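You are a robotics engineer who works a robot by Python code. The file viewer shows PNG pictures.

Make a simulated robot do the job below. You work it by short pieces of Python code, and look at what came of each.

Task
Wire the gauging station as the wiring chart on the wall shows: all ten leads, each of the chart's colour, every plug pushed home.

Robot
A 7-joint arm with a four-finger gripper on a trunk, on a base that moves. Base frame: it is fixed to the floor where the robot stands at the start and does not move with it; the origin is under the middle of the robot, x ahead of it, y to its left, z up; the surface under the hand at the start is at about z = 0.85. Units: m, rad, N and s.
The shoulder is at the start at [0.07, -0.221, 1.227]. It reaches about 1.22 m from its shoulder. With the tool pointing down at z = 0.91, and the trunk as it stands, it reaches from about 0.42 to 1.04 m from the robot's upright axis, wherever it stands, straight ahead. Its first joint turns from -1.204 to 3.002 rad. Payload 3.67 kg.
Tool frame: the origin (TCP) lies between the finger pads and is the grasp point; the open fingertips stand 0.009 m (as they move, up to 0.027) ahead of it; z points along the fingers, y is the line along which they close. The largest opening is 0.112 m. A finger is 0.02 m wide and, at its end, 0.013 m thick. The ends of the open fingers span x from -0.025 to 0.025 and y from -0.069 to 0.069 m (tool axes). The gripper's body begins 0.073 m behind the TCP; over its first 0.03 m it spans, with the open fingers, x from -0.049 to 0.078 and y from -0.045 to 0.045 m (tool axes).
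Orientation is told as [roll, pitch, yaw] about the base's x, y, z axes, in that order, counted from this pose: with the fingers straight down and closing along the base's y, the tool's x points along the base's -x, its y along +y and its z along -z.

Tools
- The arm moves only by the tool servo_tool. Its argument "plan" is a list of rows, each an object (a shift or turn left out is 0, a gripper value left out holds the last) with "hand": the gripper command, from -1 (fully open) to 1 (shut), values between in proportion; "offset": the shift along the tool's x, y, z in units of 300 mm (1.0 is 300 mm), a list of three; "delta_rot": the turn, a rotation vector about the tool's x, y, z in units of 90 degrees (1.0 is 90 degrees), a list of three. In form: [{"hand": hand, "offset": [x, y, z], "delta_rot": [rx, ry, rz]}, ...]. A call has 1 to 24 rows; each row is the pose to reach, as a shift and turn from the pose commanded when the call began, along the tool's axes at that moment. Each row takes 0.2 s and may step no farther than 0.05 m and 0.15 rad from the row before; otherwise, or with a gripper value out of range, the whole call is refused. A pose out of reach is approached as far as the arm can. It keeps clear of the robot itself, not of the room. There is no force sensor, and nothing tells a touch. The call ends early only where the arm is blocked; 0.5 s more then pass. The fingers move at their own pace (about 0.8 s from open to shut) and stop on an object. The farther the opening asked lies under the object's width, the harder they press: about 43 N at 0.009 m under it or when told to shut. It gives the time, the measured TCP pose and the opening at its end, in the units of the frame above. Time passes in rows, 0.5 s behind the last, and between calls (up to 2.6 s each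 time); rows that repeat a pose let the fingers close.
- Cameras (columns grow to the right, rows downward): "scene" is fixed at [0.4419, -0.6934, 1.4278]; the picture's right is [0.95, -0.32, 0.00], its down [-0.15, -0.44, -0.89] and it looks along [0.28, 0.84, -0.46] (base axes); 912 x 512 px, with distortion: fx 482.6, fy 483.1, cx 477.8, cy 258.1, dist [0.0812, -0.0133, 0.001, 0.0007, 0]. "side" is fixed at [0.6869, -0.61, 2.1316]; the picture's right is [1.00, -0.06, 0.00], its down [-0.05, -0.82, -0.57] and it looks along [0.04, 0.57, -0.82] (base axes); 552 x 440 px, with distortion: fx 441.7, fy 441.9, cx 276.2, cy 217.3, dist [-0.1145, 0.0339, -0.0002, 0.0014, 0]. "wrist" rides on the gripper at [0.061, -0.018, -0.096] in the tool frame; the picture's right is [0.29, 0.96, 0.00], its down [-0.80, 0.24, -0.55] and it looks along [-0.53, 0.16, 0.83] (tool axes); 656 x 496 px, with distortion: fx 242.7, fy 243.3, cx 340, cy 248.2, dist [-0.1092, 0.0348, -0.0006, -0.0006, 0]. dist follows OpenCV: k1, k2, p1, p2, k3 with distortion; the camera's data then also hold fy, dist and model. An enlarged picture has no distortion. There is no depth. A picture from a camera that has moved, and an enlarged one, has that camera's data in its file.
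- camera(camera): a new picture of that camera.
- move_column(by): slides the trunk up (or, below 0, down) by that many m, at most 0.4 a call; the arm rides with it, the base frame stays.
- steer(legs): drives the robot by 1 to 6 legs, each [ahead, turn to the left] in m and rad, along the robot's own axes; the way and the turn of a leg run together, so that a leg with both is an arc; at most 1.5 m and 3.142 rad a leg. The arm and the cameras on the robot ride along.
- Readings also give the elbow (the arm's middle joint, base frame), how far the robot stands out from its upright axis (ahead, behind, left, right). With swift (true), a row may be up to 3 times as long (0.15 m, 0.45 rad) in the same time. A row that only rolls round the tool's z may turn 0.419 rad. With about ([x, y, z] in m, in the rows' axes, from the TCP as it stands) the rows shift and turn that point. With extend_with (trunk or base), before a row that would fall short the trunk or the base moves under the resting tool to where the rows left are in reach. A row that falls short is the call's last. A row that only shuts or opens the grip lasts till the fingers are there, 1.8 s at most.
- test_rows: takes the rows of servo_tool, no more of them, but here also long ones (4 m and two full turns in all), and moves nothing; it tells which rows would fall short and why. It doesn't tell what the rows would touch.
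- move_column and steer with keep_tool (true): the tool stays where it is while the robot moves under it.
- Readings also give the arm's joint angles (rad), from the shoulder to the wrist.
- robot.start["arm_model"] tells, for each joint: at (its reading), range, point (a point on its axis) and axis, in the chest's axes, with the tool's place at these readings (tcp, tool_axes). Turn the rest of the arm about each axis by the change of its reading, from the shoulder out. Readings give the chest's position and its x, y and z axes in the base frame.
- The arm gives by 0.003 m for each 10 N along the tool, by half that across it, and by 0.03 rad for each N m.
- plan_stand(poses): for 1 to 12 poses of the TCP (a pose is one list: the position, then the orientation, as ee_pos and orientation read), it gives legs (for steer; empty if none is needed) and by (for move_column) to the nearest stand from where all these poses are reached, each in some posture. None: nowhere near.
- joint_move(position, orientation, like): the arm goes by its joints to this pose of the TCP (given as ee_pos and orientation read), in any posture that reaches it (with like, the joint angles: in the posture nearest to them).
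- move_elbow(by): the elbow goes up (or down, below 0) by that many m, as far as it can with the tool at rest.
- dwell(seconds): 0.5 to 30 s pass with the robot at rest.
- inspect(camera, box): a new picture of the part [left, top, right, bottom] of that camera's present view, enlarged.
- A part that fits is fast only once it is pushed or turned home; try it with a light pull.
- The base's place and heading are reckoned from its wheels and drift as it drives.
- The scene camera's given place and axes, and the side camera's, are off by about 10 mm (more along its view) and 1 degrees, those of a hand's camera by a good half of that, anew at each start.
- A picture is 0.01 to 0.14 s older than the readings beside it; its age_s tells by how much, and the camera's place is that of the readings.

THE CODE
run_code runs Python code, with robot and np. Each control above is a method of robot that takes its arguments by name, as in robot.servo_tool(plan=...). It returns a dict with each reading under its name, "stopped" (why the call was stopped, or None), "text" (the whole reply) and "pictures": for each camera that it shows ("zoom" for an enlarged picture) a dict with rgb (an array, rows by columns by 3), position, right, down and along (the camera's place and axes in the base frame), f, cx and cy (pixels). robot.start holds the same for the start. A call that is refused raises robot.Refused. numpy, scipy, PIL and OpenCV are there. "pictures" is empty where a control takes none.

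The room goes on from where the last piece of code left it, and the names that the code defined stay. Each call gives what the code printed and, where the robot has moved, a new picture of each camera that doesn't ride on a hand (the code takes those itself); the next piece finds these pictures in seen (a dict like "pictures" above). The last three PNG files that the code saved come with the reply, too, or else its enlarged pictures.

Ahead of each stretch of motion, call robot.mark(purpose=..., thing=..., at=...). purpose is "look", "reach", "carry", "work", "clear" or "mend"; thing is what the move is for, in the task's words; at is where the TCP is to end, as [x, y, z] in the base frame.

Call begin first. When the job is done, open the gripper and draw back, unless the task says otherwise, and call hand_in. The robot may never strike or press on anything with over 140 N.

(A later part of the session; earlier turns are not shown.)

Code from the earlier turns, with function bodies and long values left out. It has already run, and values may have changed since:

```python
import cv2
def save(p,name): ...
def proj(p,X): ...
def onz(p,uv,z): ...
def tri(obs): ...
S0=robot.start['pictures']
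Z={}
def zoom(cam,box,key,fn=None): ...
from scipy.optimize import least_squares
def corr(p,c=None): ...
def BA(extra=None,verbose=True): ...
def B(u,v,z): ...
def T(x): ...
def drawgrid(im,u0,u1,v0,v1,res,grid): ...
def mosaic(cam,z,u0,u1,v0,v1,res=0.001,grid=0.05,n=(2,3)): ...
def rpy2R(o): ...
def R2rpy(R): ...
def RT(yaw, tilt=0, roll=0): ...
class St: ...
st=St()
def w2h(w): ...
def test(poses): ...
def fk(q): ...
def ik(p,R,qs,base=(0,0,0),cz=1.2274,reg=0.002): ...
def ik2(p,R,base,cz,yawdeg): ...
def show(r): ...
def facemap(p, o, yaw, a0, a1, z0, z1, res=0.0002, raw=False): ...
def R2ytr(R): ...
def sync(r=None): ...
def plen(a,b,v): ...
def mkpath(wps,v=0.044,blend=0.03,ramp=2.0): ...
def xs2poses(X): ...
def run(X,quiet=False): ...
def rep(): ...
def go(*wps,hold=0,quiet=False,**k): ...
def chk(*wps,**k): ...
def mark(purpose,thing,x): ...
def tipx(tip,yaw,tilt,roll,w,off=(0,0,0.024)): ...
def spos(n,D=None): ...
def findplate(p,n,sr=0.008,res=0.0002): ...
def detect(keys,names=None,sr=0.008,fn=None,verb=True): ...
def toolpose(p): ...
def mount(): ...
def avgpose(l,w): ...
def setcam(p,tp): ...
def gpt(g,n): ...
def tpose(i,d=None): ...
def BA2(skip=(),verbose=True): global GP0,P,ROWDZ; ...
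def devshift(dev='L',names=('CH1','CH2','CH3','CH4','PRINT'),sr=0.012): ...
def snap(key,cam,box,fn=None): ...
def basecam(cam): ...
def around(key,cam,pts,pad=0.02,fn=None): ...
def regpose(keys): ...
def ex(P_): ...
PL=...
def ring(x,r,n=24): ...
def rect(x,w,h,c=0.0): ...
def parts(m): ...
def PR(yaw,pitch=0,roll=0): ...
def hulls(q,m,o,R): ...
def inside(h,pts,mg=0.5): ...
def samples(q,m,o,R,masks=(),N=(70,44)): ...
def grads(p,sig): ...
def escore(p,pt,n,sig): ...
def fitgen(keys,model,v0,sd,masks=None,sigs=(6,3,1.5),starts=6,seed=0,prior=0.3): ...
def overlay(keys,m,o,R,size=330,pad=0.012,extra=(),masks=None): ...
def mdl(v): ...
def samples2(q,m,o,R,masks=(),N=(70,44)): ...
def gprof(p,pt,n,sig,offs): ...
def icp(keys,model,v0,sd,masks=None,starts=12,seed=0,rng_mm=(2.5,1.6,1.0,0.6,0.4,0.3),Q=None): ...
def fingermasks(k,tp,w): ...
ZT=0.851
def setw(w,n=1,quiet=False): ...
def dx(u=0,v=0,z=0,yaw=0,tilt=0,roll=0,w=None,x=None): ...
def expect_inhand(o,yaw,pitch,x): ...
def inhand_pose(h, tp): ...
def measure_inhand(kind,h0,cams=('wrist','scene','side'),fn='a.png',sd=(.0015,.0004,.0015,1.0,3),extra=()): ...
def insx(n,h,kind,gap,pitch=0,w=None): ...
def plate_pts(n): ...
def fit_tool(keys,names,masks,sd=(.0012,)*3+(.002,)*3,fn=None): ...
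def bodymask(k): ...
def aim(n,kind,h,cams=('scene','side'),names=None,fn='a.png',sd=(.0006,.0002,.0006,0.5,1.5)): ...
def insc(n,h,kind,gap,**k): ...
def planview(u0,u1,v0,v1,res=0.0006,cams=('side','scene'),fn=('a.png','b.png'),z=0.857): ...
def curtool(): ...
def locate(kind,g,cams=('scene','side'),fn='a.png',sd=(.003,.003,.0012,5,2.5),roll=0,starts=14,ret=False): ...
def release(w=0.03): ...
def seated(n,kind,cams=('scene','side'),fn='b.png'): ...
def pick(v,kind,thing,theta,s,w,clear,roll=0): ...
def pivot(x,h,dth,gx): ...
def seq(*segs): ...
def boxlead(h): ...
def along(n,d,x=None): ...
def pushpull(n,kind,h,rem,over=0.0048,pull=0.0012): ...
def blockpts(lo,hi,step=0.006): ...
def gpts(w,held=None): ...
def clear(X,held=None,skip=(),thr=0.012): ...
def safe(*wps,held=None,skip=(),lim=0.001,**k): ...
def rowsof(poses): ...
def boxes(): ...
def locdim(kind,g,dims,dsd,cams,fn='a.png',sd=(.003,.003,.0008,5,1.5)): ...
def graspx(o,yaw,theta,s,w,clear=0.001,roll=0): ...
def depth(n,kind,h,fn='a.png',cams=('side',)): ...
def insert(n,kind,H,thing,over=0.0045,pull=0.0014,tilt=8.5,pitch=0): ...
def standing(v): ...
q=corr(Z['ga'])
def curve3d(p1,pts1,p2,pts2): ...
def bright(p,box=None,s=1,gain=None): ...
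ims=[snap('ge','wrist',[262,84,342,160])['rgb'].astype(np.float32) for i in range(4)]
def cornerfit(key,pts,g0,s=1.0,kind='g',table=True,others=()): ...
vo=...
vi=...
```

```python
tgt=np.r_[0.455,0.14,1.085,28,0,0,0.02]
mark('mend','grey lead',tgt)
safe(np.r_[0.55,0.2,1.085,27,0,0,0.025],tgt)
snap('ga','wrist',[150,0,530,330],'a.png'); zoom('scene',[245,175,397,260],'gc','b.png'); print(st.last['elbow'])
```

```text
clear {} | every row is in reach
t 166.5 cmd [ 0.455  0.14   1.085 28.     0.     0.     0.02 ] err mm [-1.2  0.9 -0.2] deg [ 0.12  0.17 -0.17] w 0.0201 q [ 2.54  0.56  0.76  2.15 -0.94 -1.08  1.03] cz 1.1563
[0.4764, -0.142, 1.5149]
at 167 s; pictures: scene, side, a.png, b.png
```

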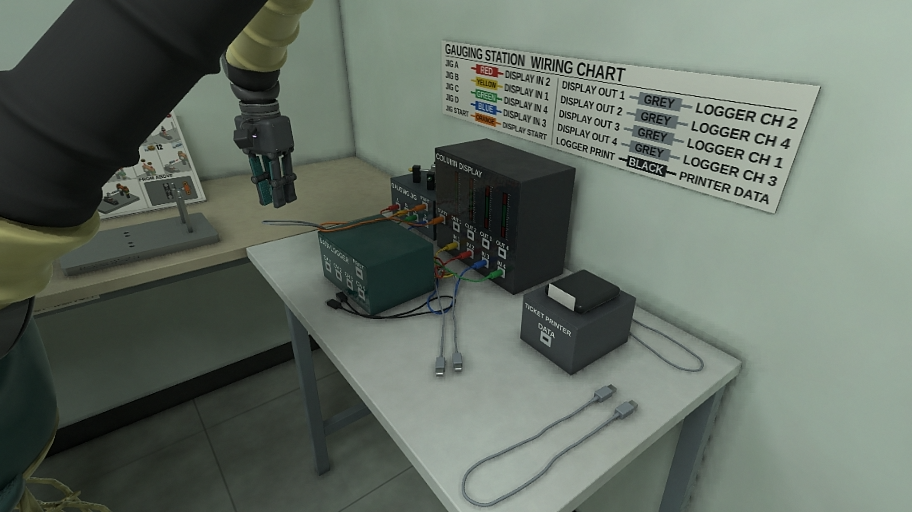

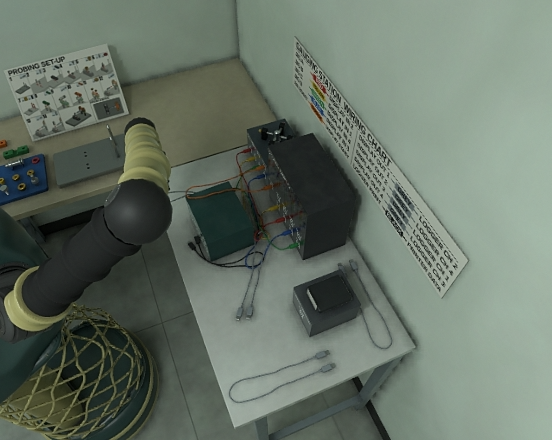

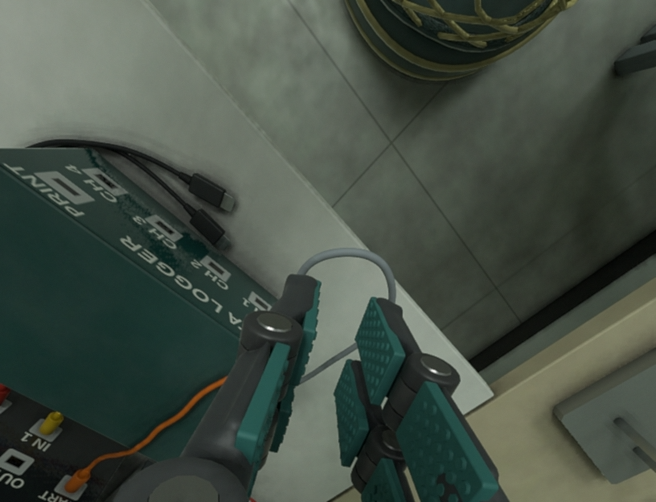

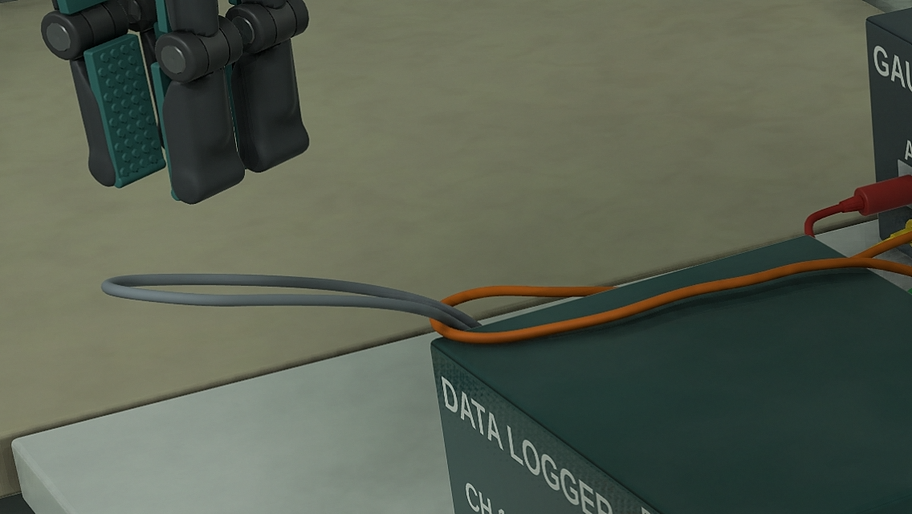

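```python
near=[(104,287),(140,298),(220,302),(300,300),(380,303),(430,311),(470,327)]; far=[(104,287),(140,279),(220,279),(300,282),(380,290),(430,301),(478,324)]
print('near'); curve3d(Z['ga'],[(304,270),(318,257),(340,252)],Z['gc'],near)
print('far'); curve3d(Z['ga'],[(340,252),(365,254),(385,266),(392,295),(352,351),(325,367),(303,381)],Z['gc'],far)
around('gd','side',[B(0.42,0.12,1.0),B(0.55,0.19,0.97)],0.01,'a.png');
```

```text
near
(304, 270) [0.4478 0.1188 1.0205] [array([ 0.3, -0.2]), array([ 0.5, -0.1])]
(318, 257) [0.4383 0.1189 1.0232] [array([-0.2,  0.2]), array([-0.5,  0.2])]
(340, 252) [0.4292 0.1244 1.0242] [array([-0.2,  0.2]), array([-0.5,  0.2])]
far
(340, 252) [0.4279 0.1228 1.0323] [array([ 0.2, -0.2]), array([0.3, 0. ])]
(365, 254) [0.4208 0.132  1.0297] [array([ 0.2, -0.1]), array([0.2, 0.1])]
(385, 266) [0.4183 0.1444 1.0246] [array([ 0., -0.]), array([-0.1,  0.1])]
(392, 295) [0.4257 0.1609 1.0176] [array([ 0.2, -0.1]), array([0.3, 0.1])]
(352, 351) [0.4682 0.1778 1.002 ] [array([ 0.2, -0.2]), array([ 0.4, -0.1])]
(325, 367) [0.4919 0.1772 0.9948] [array([ 0., -0.]), array([-0.1,  0.1])]
(303, 381) [0.5158 0.1784 0.9854] [array([-0.1,  0.1]), array([-0.4,  0.3])]
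at 167 s; pictures: a.png
```

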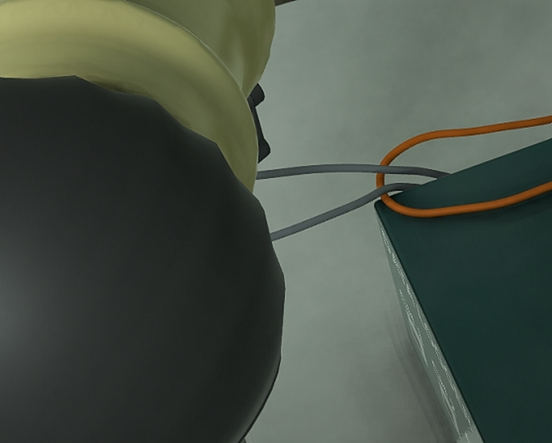

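```python
off=T(curtool()[0]-st.p)
gc=tipx(np.array([0.464,0.1245,1.0145])-off,19,-20,0,0.02,off=(0,0,0.015)); print(gc)
mark('mend','grey lead',gc)
safe(tipx(np.array([0.464,0.1245,1.0145])-off,19,-20,0,0.02,off=(0,0,0.045)),gc,v=0.025,blend=0.01)
setw(0.0); snap('t','wrist',[230,130,460,320],'a.png')
up1=np.r_[0.50,0.185,1.27,5,-10,0,0.0]; up2=np.r_[0.58,0.09,1.36,-90,0,0,0.0]
print(chk(up1,up2))
```

```text
[  0.4698   0.1259   1.0284  19.     -20.       0.       0.02  ]
clear {} | every row is in reach
t 168.2 cmd [  0.4698   0.1259   1.0284  19.     -20.       0.       0.02  ] err mm [ 0.1 -0.5  0.8] deg [ 0.07 -0.17 -0.16] w 0.0201 q [ 2.37  0.56  0.72  2.   -0.71 -1.23  0.97] cz 1.1563
t 168.7 cmd [  0.4698   0.1259   1.0284  19.     -20.       0.       0.    ] err mm [ 0.2 -0.9  0.9] deg [ 0.03 -0.17 -0.05] w 0.0028 q [ 2.37  0.56  0.72  2.   -0.71 -1.23  0.97] cz 1.1563
every row is in reach
at 169 s; pictures: scene, side, a.png
```

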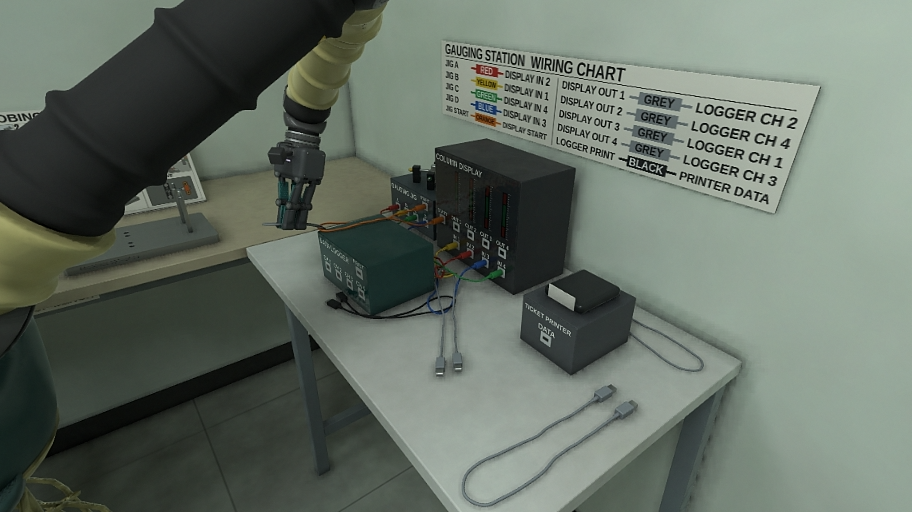

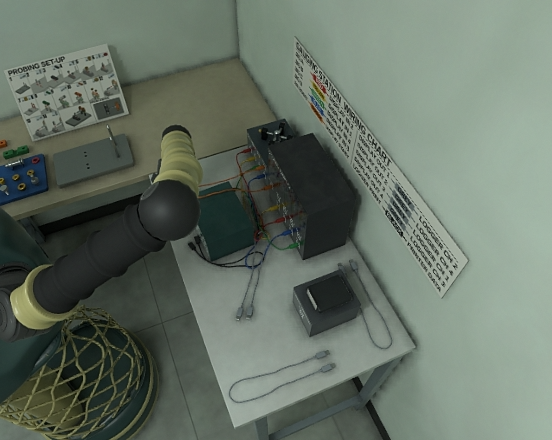

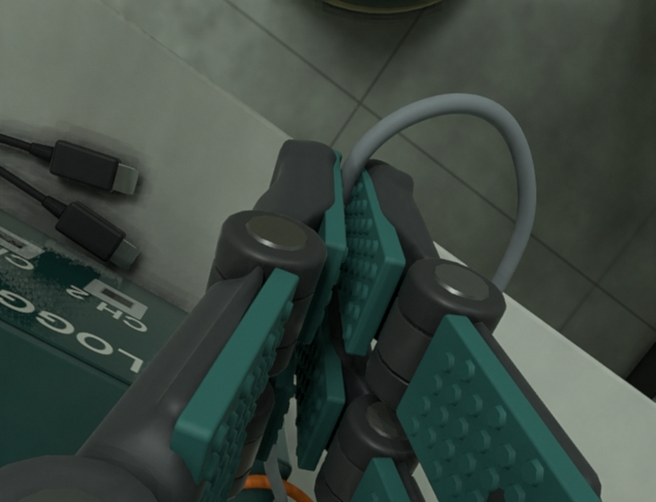

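```python
mark('mend','grey lead',up1)
safe(np.r_[0.495,0.175,1.13,12,-18,0,0.0],up1,v=0.025)
zoom('scene',[230,60,450,300],'t','a.png')
```

```text
clear {} | every row is in reach
t 171.9 cmd [  0.5     0.185   1.27    5.    -10.      0.      0.   ] err mm [ 0.4  1.8 -0.2] deg [ 0.04 -0.14 -0.06] w 0.0028 q [ 2.6   0.48  0.83  1.74 -0.55 -1.45  1.16] cz 1.1567
at 172 s; pictures: scene, side, a.png
```

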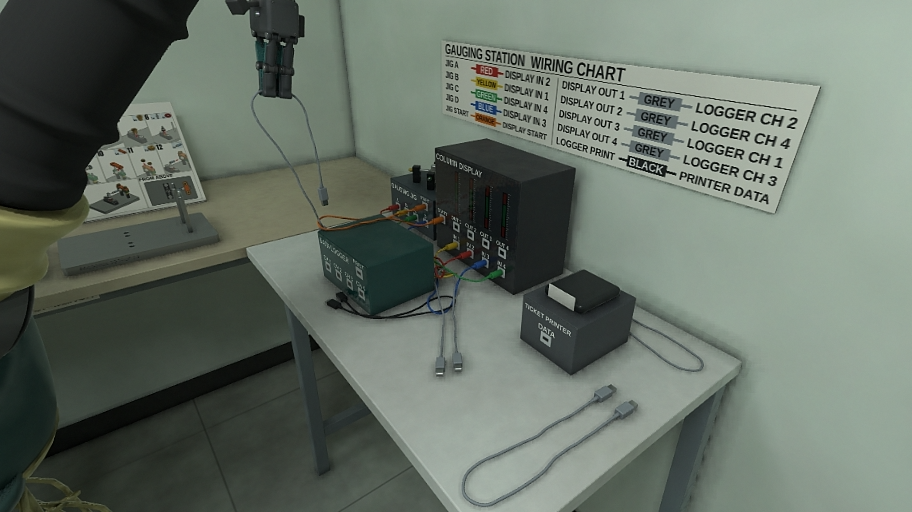

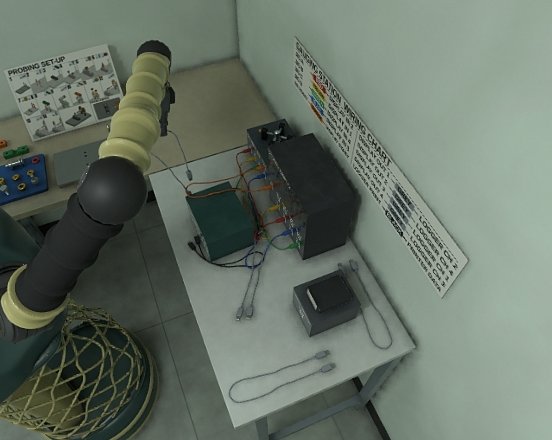

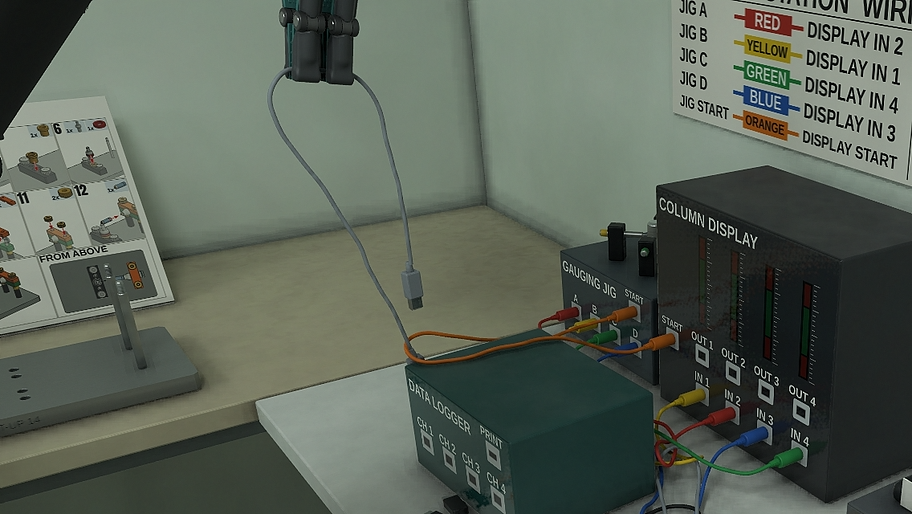

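```python
up2=np.r_[0.60,0.19,1.37,0,-5,0,0.0]
safe(np.r_[0.585,0.19,1.285,2,-8,0,0.0],up2,v=0.025)
zoom('scene',[250,0,450,260],'t1','a.png'); zoom('side',[130,40,300,240],'t2','b.png')
```

```text
clear {} | every row is in reach
t 177.4 cmd [ 0.6   0.19  1.37  0.   -5.    0.    0.  ] err mm [-0.2  1.7  0.3] deg [0.16 0.13 0.  ] w 0.0028 q [ 2.59  0.4   0.81  1.41 -0.58 -1.61  1.08] cz 1.1571
at 178 s; pictures: scene, side, a.png, b.png
```

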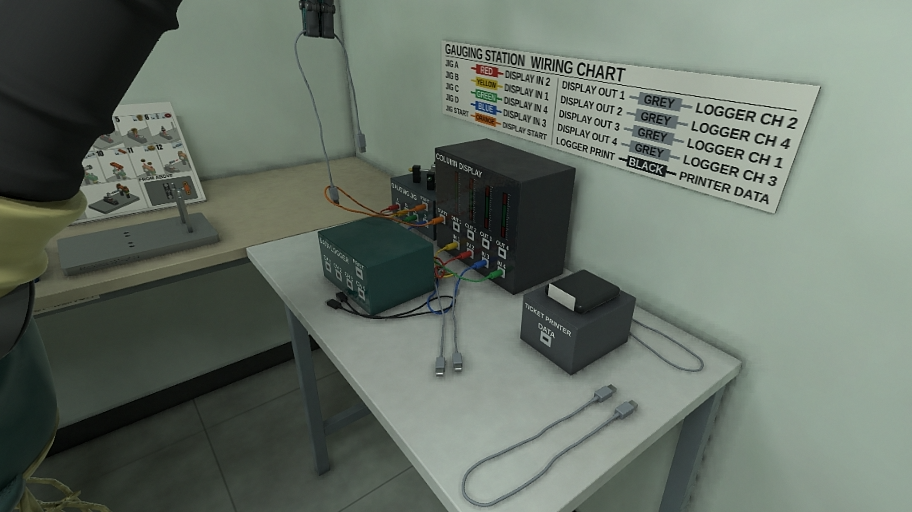

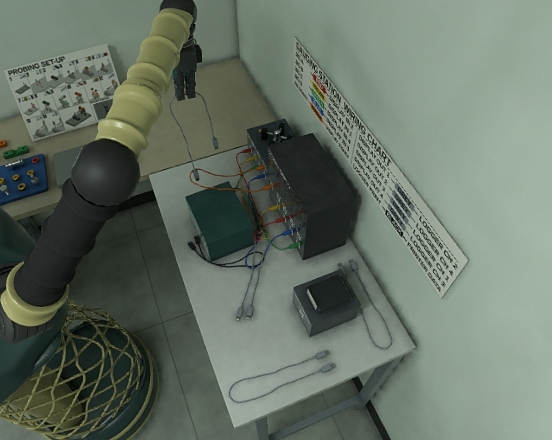

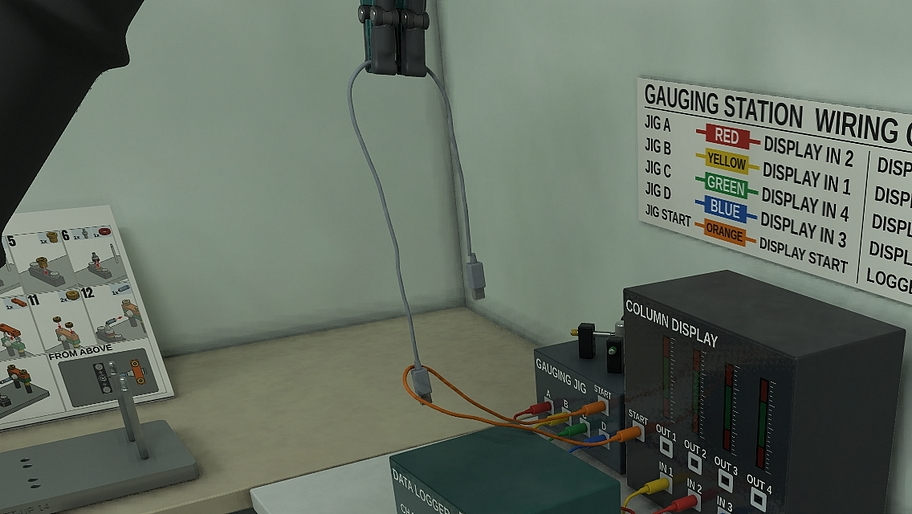

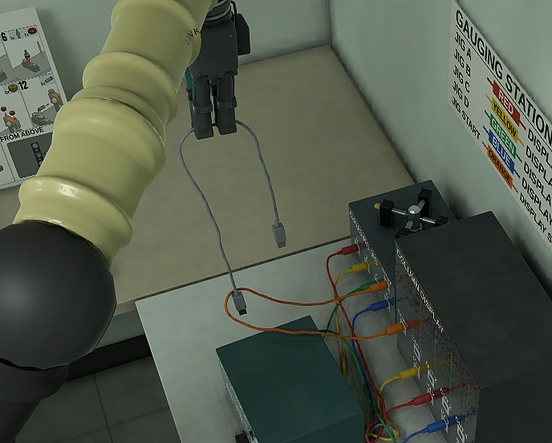

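```python
up3=np.r_[0.665,0.14,1.395,10,-5,0,0.0]
safe(np.r_[0.65,0.155,1.365,8,-5,0,0.0],up3,v=0.025)
zoom('scene',[280,0,450,260],'t1','a.png'); zoom('side',[150,40,300,240],'t2','b.png')
```

```text
clear {} | every row is in reach
t 181.7 cmd [ 0.665  0.14   1.395 10.    -5.     0.     0.   ] err mm [ 1.1  0.9 -0.3] deg [-0.27 -0.04 -0.06] w 0.0028 q [ 2.54  0.44  0.8   1.26 -0.65 -1.73  0.79] cz 1.1572
at 183 s; pictures: scene, side, a.png, b.png
```

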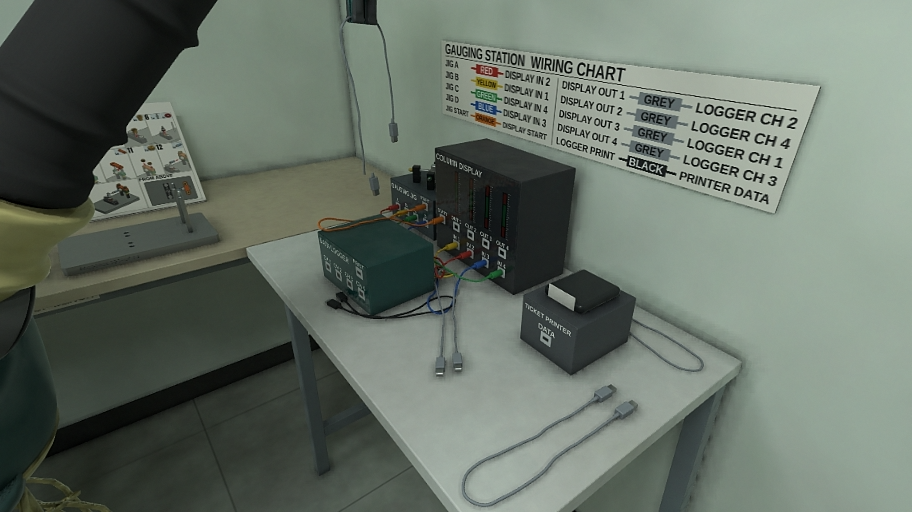

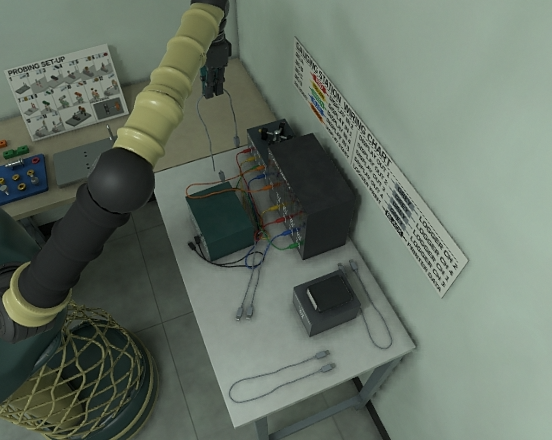

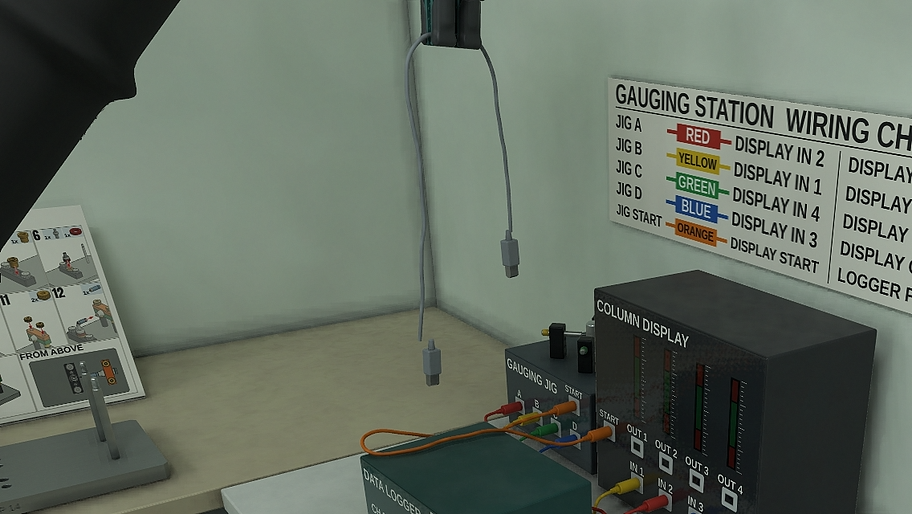

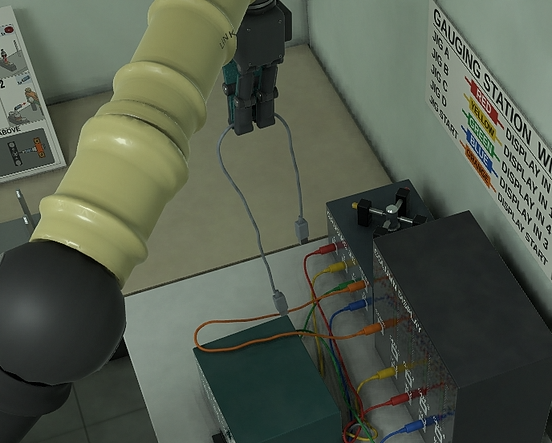

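```python
st.last=robot.dwell(seconds=3.0)
zoom('scene',[335,115,435,205],'t1'); zoom('side',[195,125,260,190],'t2')
save(bright(Z['t1']),'a.png'); save(bright(Z['t2']),'b.png')
```

```text
at 189 s; pictures: scene, side, a.png, b.png
```

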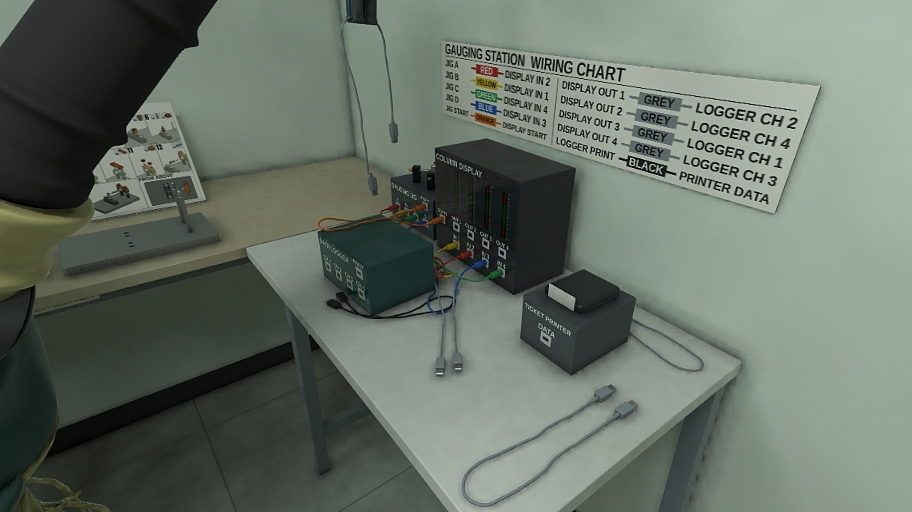

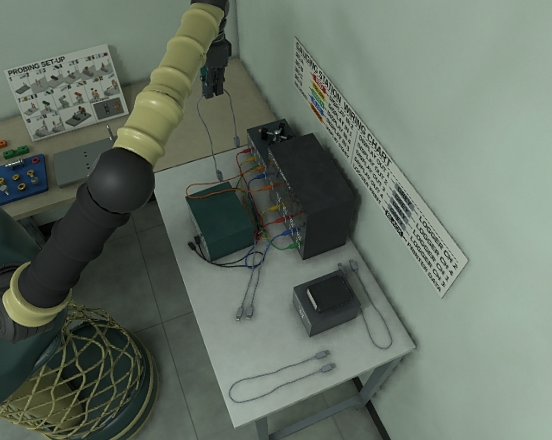

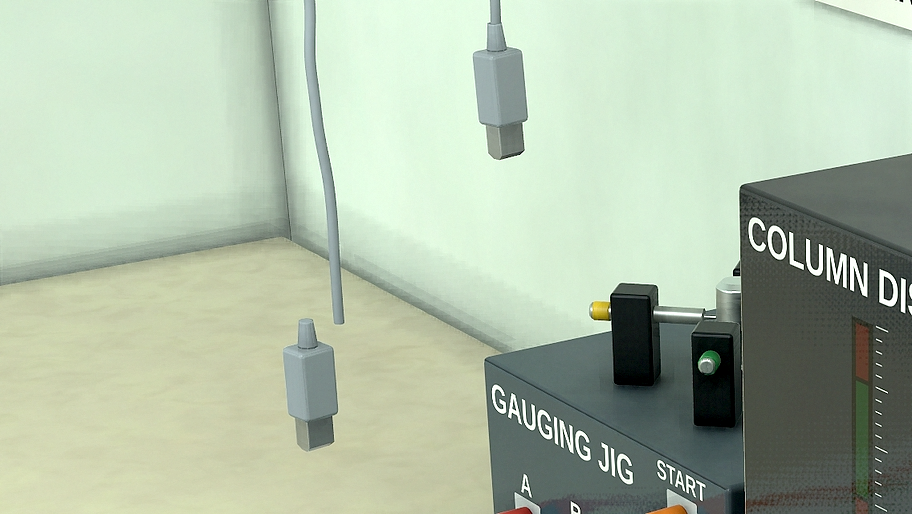

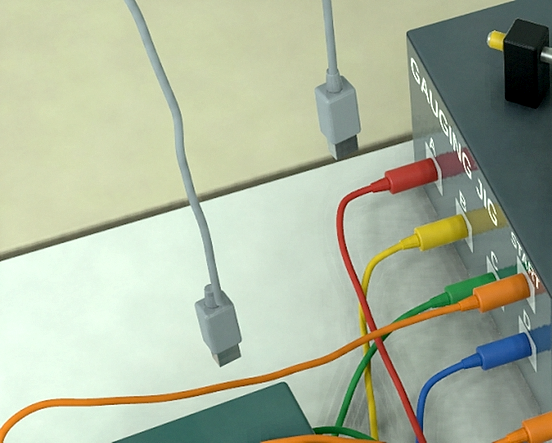

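```python
for a,b in [((508,157),(346,158)),((317,448),(230,363))]:
    X,e=tri([(corr(Z['t1']),a),(corr(Z['t2']),b)]); print(T(X),T(X)-st.x[:3],st.R.T@(X-st.p),e)
```

```text
[0.7209 0.1475 1.1369] [ 0.0559  0.0075 -0.2581] [-0.0786 -0.0023  0.2522] [array([2.3, 0.8]), array([-2.1, -1. ])]
[0.642  0.1481 1.0318] [-0.023   0.0081 -0.3632] [-0.0105  0.0119  0.3637] [array([31.4,  7. ]), array([-24.5,  -7.1])]
at 189 s; pictures: none, as the robot has not moved
```

```python
a=np.r_[0.675,0.305,1.34,93,0,0,0.0]; b=np.r_[0.675,0.305,1.225,93,0,0,0.0]
end=np.r_[0.385,0.305,0.895,93,0,0,0.0]
mark('mend','grey lead',end)
print(chk(a,b,end))
safe(a,b,np.r_[0.63,0.305,1.18,93,0,0,0.0],np.r_[0.52,0.305,1.08,93,0,0,0.0],v=0.025,ramp=5.5,blend=0.03)
zoom('scene',[230,110,440,290],'t1','a.png'); zoom('side',[130,90,290,230],'t2','b.png')
```

```text
every row is in reach
clear {} | every row is in reach
t 199.3 cmd [ 0.52   0.305  1.08  93.     0.     0.     0.   ] err mm [-0.3  0.8  0.8] deg [-0.02 -0.11  0.29] w 0.0028 q [ 2.22  0.38  1.03  1.76 -1.   -1.25 -0.07] cz 1.157
at 199 s; pictures: scene, side, a.png, b.png
```

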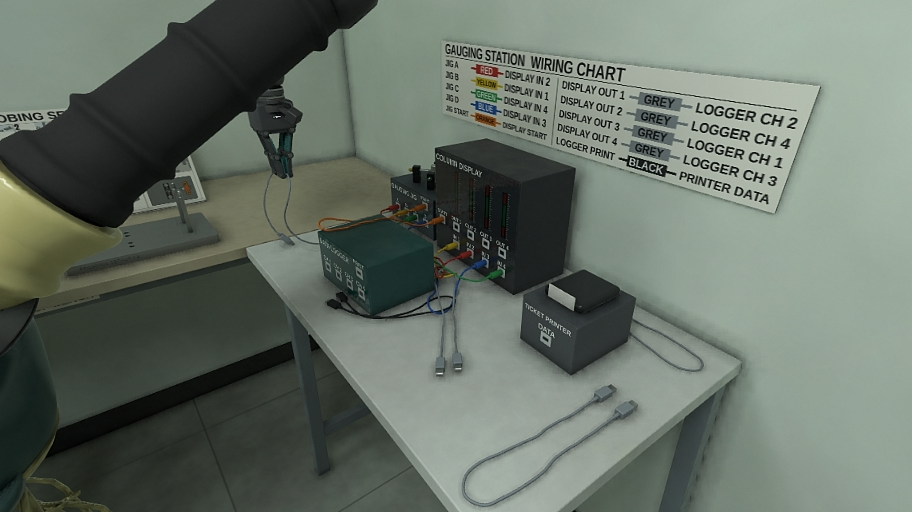

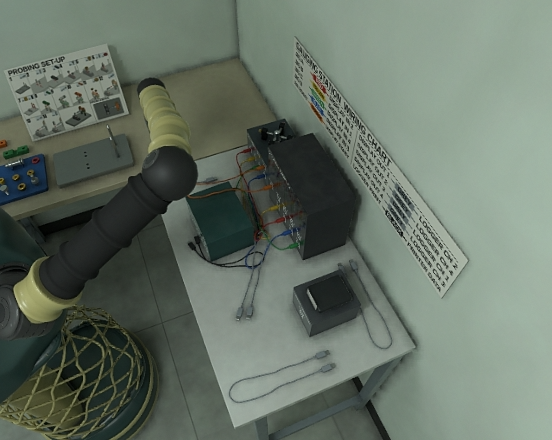

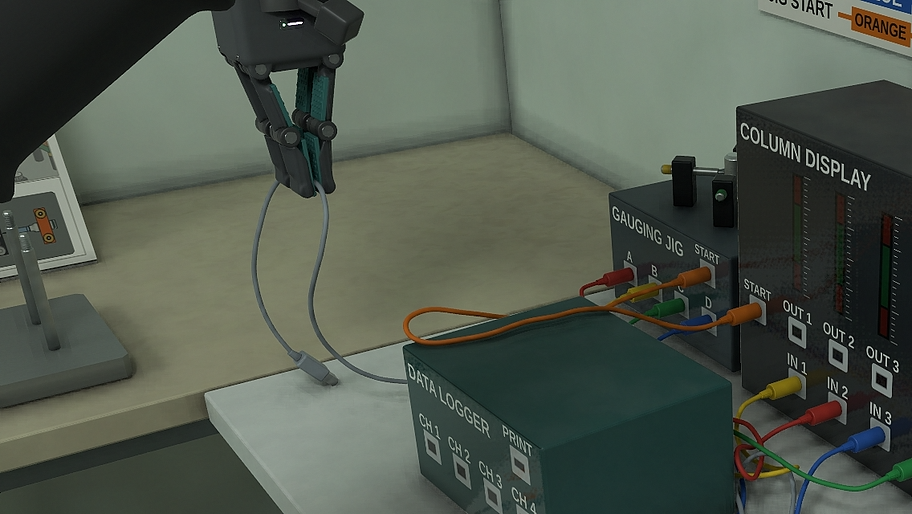

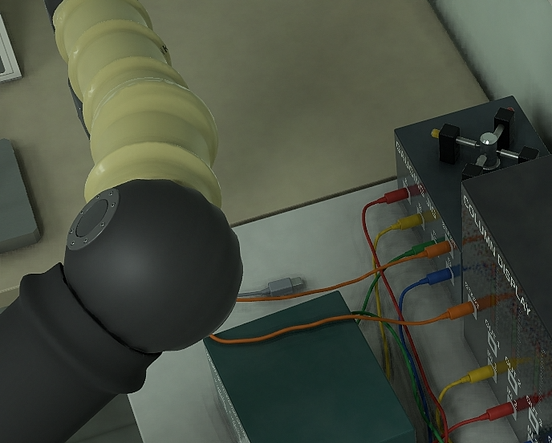

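```python
end=np.r_[0.40,0.315,0.895,93,0,0,0.0]
safe(np.r_[0.44,0.31,0.98,93,0,0,0.0],end,v=0.025)
mark('clear','grey lead',dx(z=0.06)); release(0.04)
tgt=np.r_[0.60,0.29,1.01,5,3,0,0.034]; mark('reach','grey lead',tgt)
safe(dx(z=0.06),np.r_[0.5,0.30,1.01,45,2,0,0.034],tgt)
snap('t1','wrist',[150,0,530,330],'a.png'); around('t2','side',[B(0.5,0.22,0.86),B(0.76,0.38,0.86)],0.01,'b.png');
```

```text
clear {} | every row is in reach
t 202.1 cmd [ 0.4    0.315  0.895 93.     0.     0.     0.   ] err mm [-1.5  1.3  0. ] deg [-0.14 -0.11  0.29] w 0.0028 q [ 2.09  0.24  0.92  1.98 -1.23 -0.94  0.28] cz 1.1565
clear {} | every row is in reach
t 206.4 cmd [0.6   0.29  1.01  5.    3.    0.    0.034] err mm [-1.7  1.1  0. ] deg [-0.03 -0.14  0.  ] w 0.0338 q [ 2.28  0.27  0.71  1.68 -0.89 -1.    1.26] cz 1.1572
at 206 s; pictures: scene, side, a.png, b.png
```

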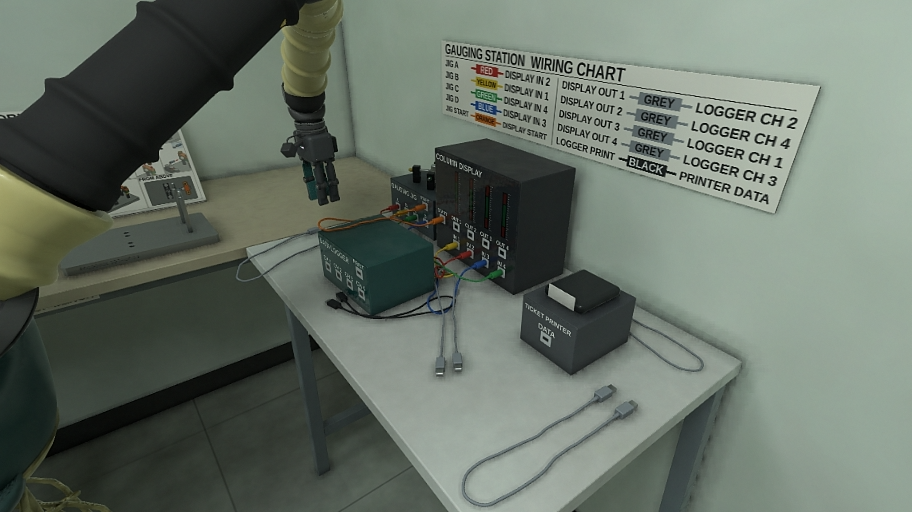

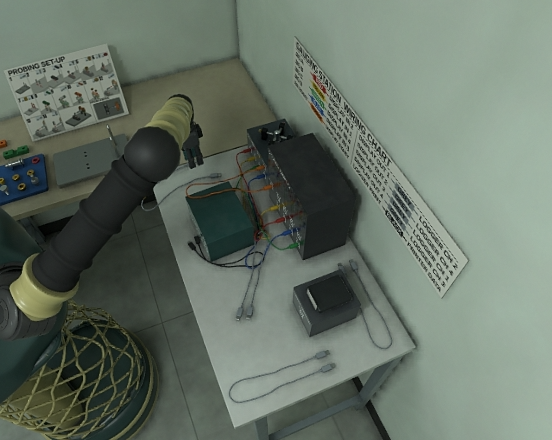

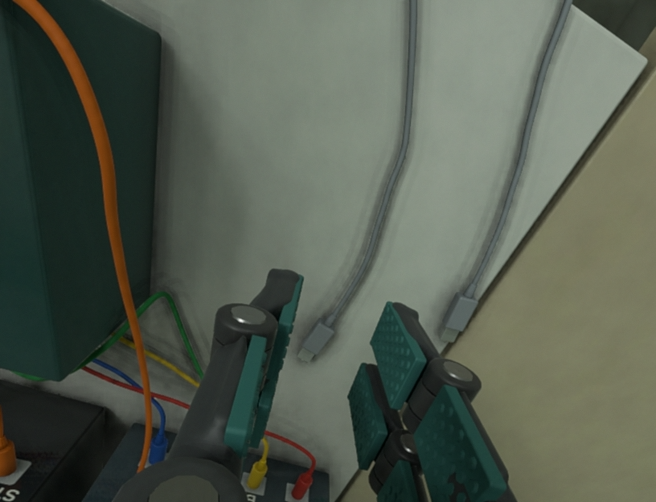

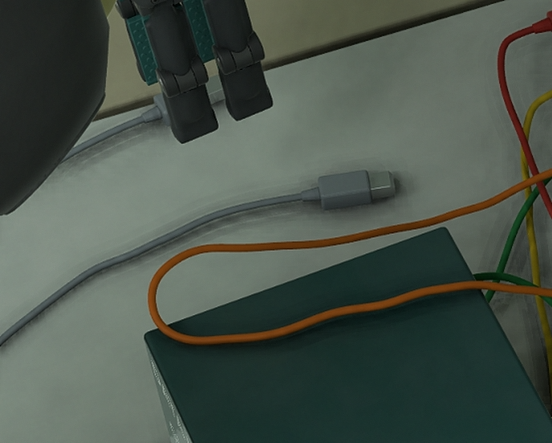

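```python
sc0=dict(S0['scene'],cam='scene'); sd0=dict(S0['side'],cam='side')
X,e=tri([(corr(Z['scene3']),(111,81)),(corr(sd0),(238,57.5))]); print('bench corner',T(X),e)
q=corr(Z['t1']); print(T(onz(q,(453,329),0.857)),T(onz(q,(467,297),0.857)),T(onz(q,(311,350),0.857)),T(onz(q,(326,324),0.857)))
snap('ge','wrist',[385,170,465,246]); save(bright(Z['ge'],s=1.2),'a.png')
```

```text
bench corner [1.0192 1.0005 0.8492] [array([-1.5, -0.3]), array([0.4, 0.1])]
[0.6189 0.4122 0.857 ] [0.5907 0.4061 0.857 ] [0.6827 0.3089 0.857 ] [0.6543 0.3116 0.857 ]
at 206 s; pictures: a.png
```

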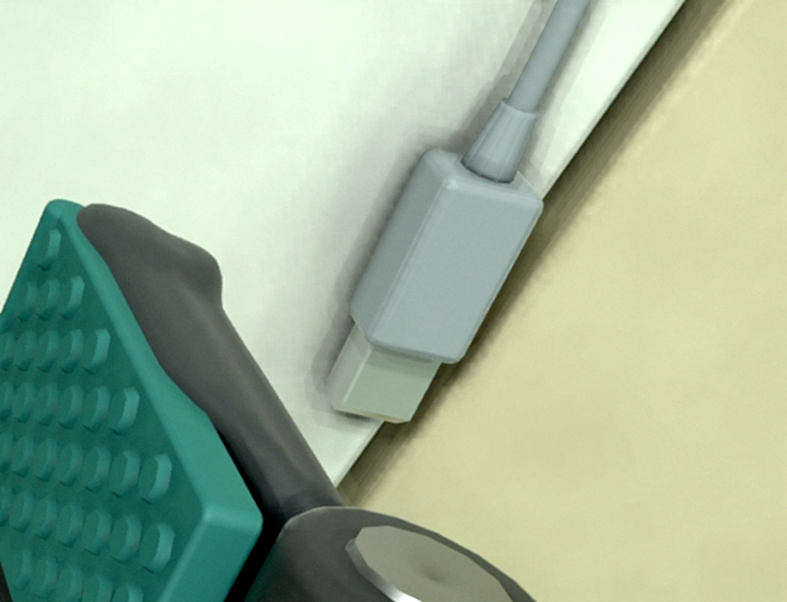

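```python
CW={'w':2.0}
def grads(p,sig):
    c=p.setdefault('_g',{}); key=(sig,CW['w'])
    if key not in c:
        im=np.log(p['rgb'].astype(np.float32)+10); l=im.mean(2,keepdims=True); ch=im-l
        if CW['w']>3: ch=cv2.GaussianBlur(ch,(0,0),1.0); l=0.6*l
        im=cv2.GaussianBlur(l+CW['w']*ch,(0,0),sig); c[key]=(np.gradient(im,axis=1)*sig,np.gradient(im,axis=0)*sig)
    return c[key]
CW['w']=8.0
va=cornerfit('ge',dict(rR=(442,186),rL=(543,207),fR=(370,340),fL=(460,363),sR=(338,408),sL=(410,422),bR=(424,152)),[0.618,0.408,0.857,12,0,0],1.2)
v=np.r_[va[:2],0.8572,va[3],0]
g=graspx(v,v[3],6.5,0.014,0.032,clear=0.0006); mark('reach','grey lead',g)
safe(dx(x=g,z=0.07),dx(x=g,z=0.028),v=0.035)
vv,im=locdim('g',v,['w','h','Lb','pw','ph','Lp'],[.0002,.0002,.0006,.0002,.0002,.0006],('wrist','side','scene'),sd=(.0015,.0015,.0003,2,0.5)); print(st.off)
save(bright(Z['lwr']),'b.png')
```

```text
[ 0.6173  0.4099  0.857   9.5734 -1.9883  0.448 ] res [ 2.3 -1.9  2.8 -0.7 -5.7  6.6 -0.6  4.1  1.8 -2.3  1.8 -1.8 -2.5 -3.3 -1. ]
clear {} | every row is in reach
t 208.1 cmd [0.5762 0.4029 0.9091 9.5734 6.5    0.     0.032 ] err mm [-0.6  1.6 -1.9] deg [-0.18 -0.31  0.11] w 0.0321 q [ 2.12  0.05  0.71  1.54 -0.95 -0.87  1.32] cz 1.1568
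plug [ 0.6163  0.4092  0.8572  8.4482 -0.1693] {'w': 7.92, 'h': 6.17, 'Lb': 27.23, 'pw': 5.9, 'ph': 3.83, 'Lp': 12.22} [-130.4, -130.3, -130.2, -130.2, -130.1] [0.09 0.1  0.21 0.13 0.13 0.21]
[-0.0003  0.0011 -0.0007]
at 208 s; pictures: scene, side, a.png, b.png
```

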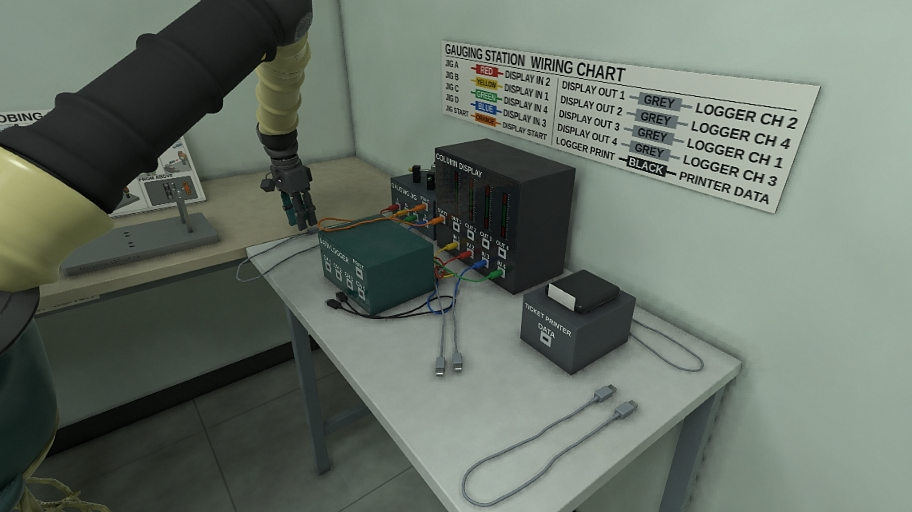

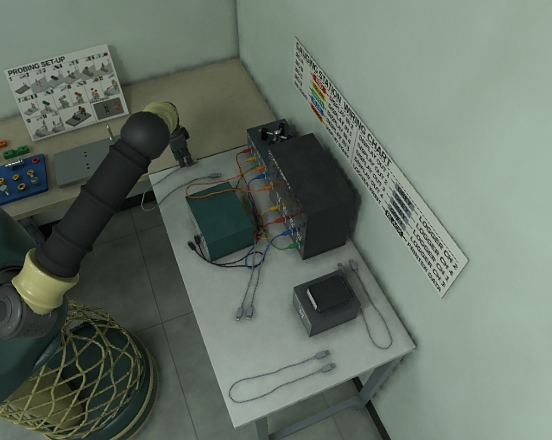

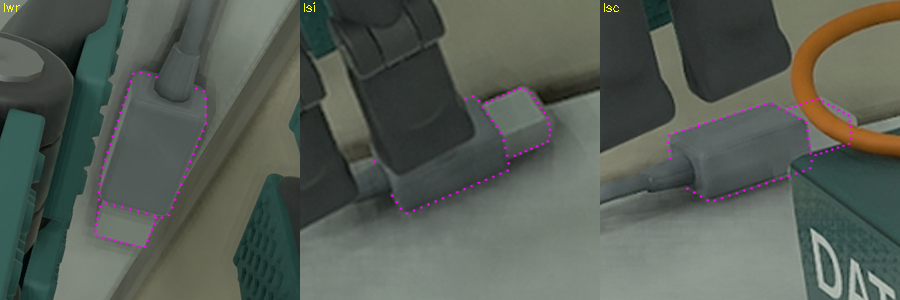

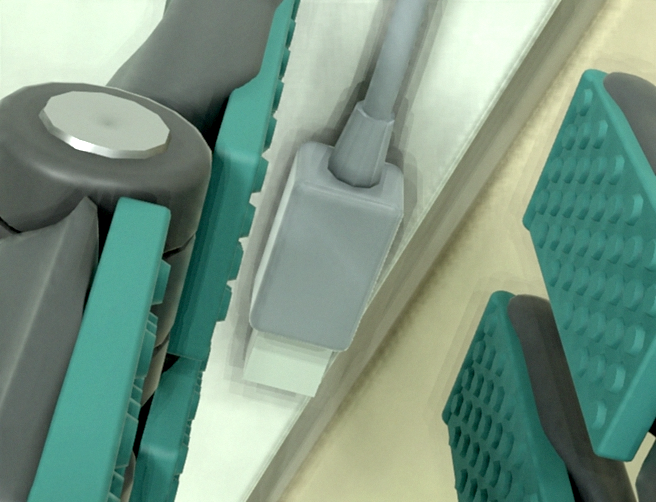

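```python
PL['g'].update(w=0.008,h=0.0061,Lb=0.0273,pw=0.0059,ph=0.0039,Lp=0.0122)
v=vv[:5]
h0=pick(v,'g','grey lead',6.5,0.014,0.032,0.0006); w=st.x[6]
st.off=np.array([-0.0005,0.0003,0.0]); st.doff=np.zeros(3)
pre=insc('OUT1',h0,'g',0.008); mark('carry','grey lead',pre)
safe(dx(z=0.07,u=0.01),np.r_[0.66,0.30,1.04,5,6.5,0,w],np.r_[0.735,0.08,1.04,0,6.5,0,w],dx(x=pre,u=-0.006,z=0.035),pre,held=('g',h0),blend=0.035)
H=aim('OUT1','g',h0,sd=(.0015,.0003,.0015,0.5,2)); print(boxlead(H))
```

```text
t 209.0 cmd [0.5754 0.402  0.8818 8.4482 6.5    0.     0.032 ] err mm [-1.   0.6  0.2] deg [-0.07 -0.37  0.23] w 0.0321 q [ 2.1   0.04  0.69  1.54 -0.96 -0.84  1.35] cz 1.1548
closed on 0.016
clear {'plug/D': (7.5, 14)} | every row is in reach
t 213.3 cmd [ 0.7599  0.0538  0.9647 -0.4504  6.6693  0.      0.005 ] err mm [-1.1  0.3  0.1] deg [0.22 0.03 0.06] w 0.016 q [ 2.29  0.59  0.49  1.66 -1.05 -0.95  1.06] cz 1.1567
tool fit: true-cmd mm [0.2 0.4 1.5] deg [ 0.16 -0.02  0.03] inliers 186 / 205
in hand [-38.6  -0.1  29.4] [-0.   5.5] was [-38.7   0.   28.4] [0.  6.7] [-63.2, -63.2, -62.7] | tip-socket mm (in,left,up) [-7.3  0.1  0.7] axis deg (left,up) [0.1 1.1]
-0.0005182775391901831
at 213 s; pictures: scene, side, a.png
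```

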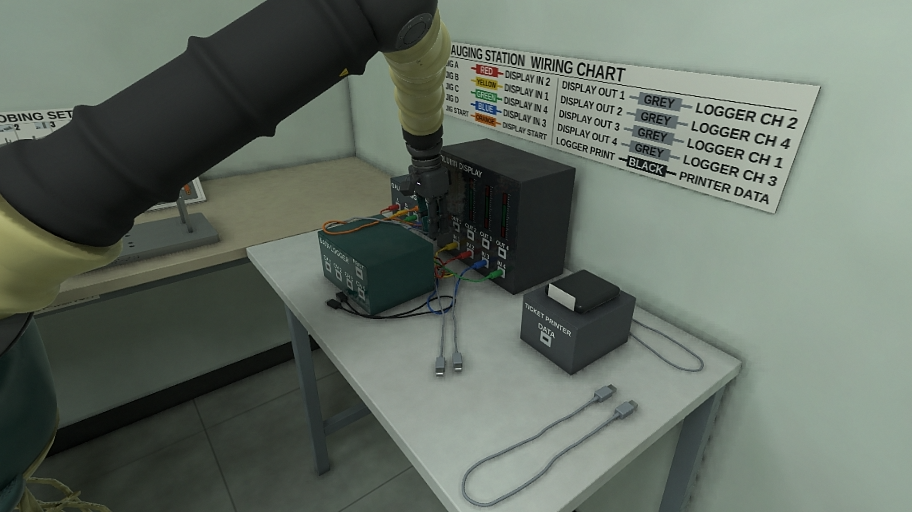

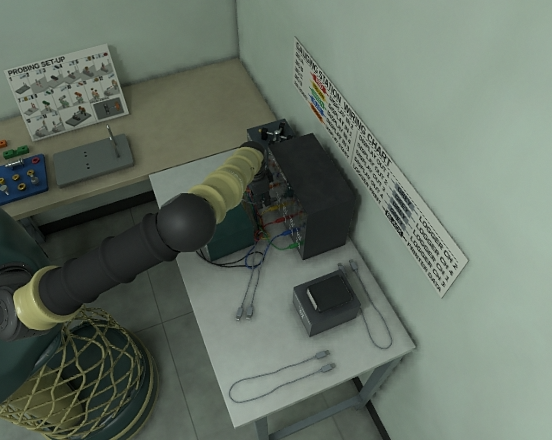

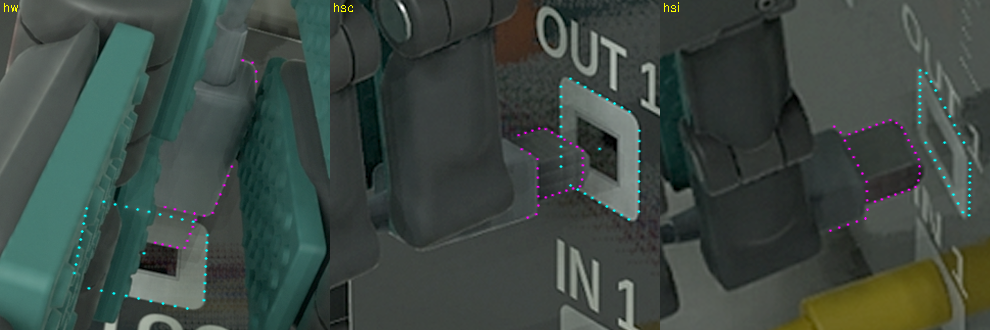

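```python
H=insert('OUT1','g',H,'grey lead',pitch=1.1,over=0.0042)
seated('OUT1','g',cams=('wrist','scene','side'),fn='a.png'); around('t','scene',[spos('OUT1')],0.01); save(bright(Z['t']),'b.png')
```

```text
t 214.9 cmd [ 0.7836  0.0536  0.964  -0.5824  6.662  -0.0282  0.005 ] err mm [-4.1  0.7  1.1] deg [ 0.07 -0.42  0.2 ] w 0.016 q [ 2.26  0.59  0.51  1.6  -1.04 -0.97  1.02] cz 1.1556
tool fit: true-cmd mm [-4.8  0.3  2.1] deg [-0.01 -0.44  0.14] inliers 152 / 163
body front - socket mm (in,left,up) [-1.   -0.23  0.08]
push deflection mm 5.0
tool fit: true-cmd mm [1.2 0.2 1.6] deg [0.06 0.22 0.25] inliers 148 / 159
body front - socket mm (in,left,up) [-1.11 -0.19  0.09]
OUT1 holds
OUT1 seated mm [-1.05 -0.05  0.08] [-0.1 -0.3] [-30.8, -30.7] sd 0.19
at 216 s; pictures: scene, side, a.png, b.png
```

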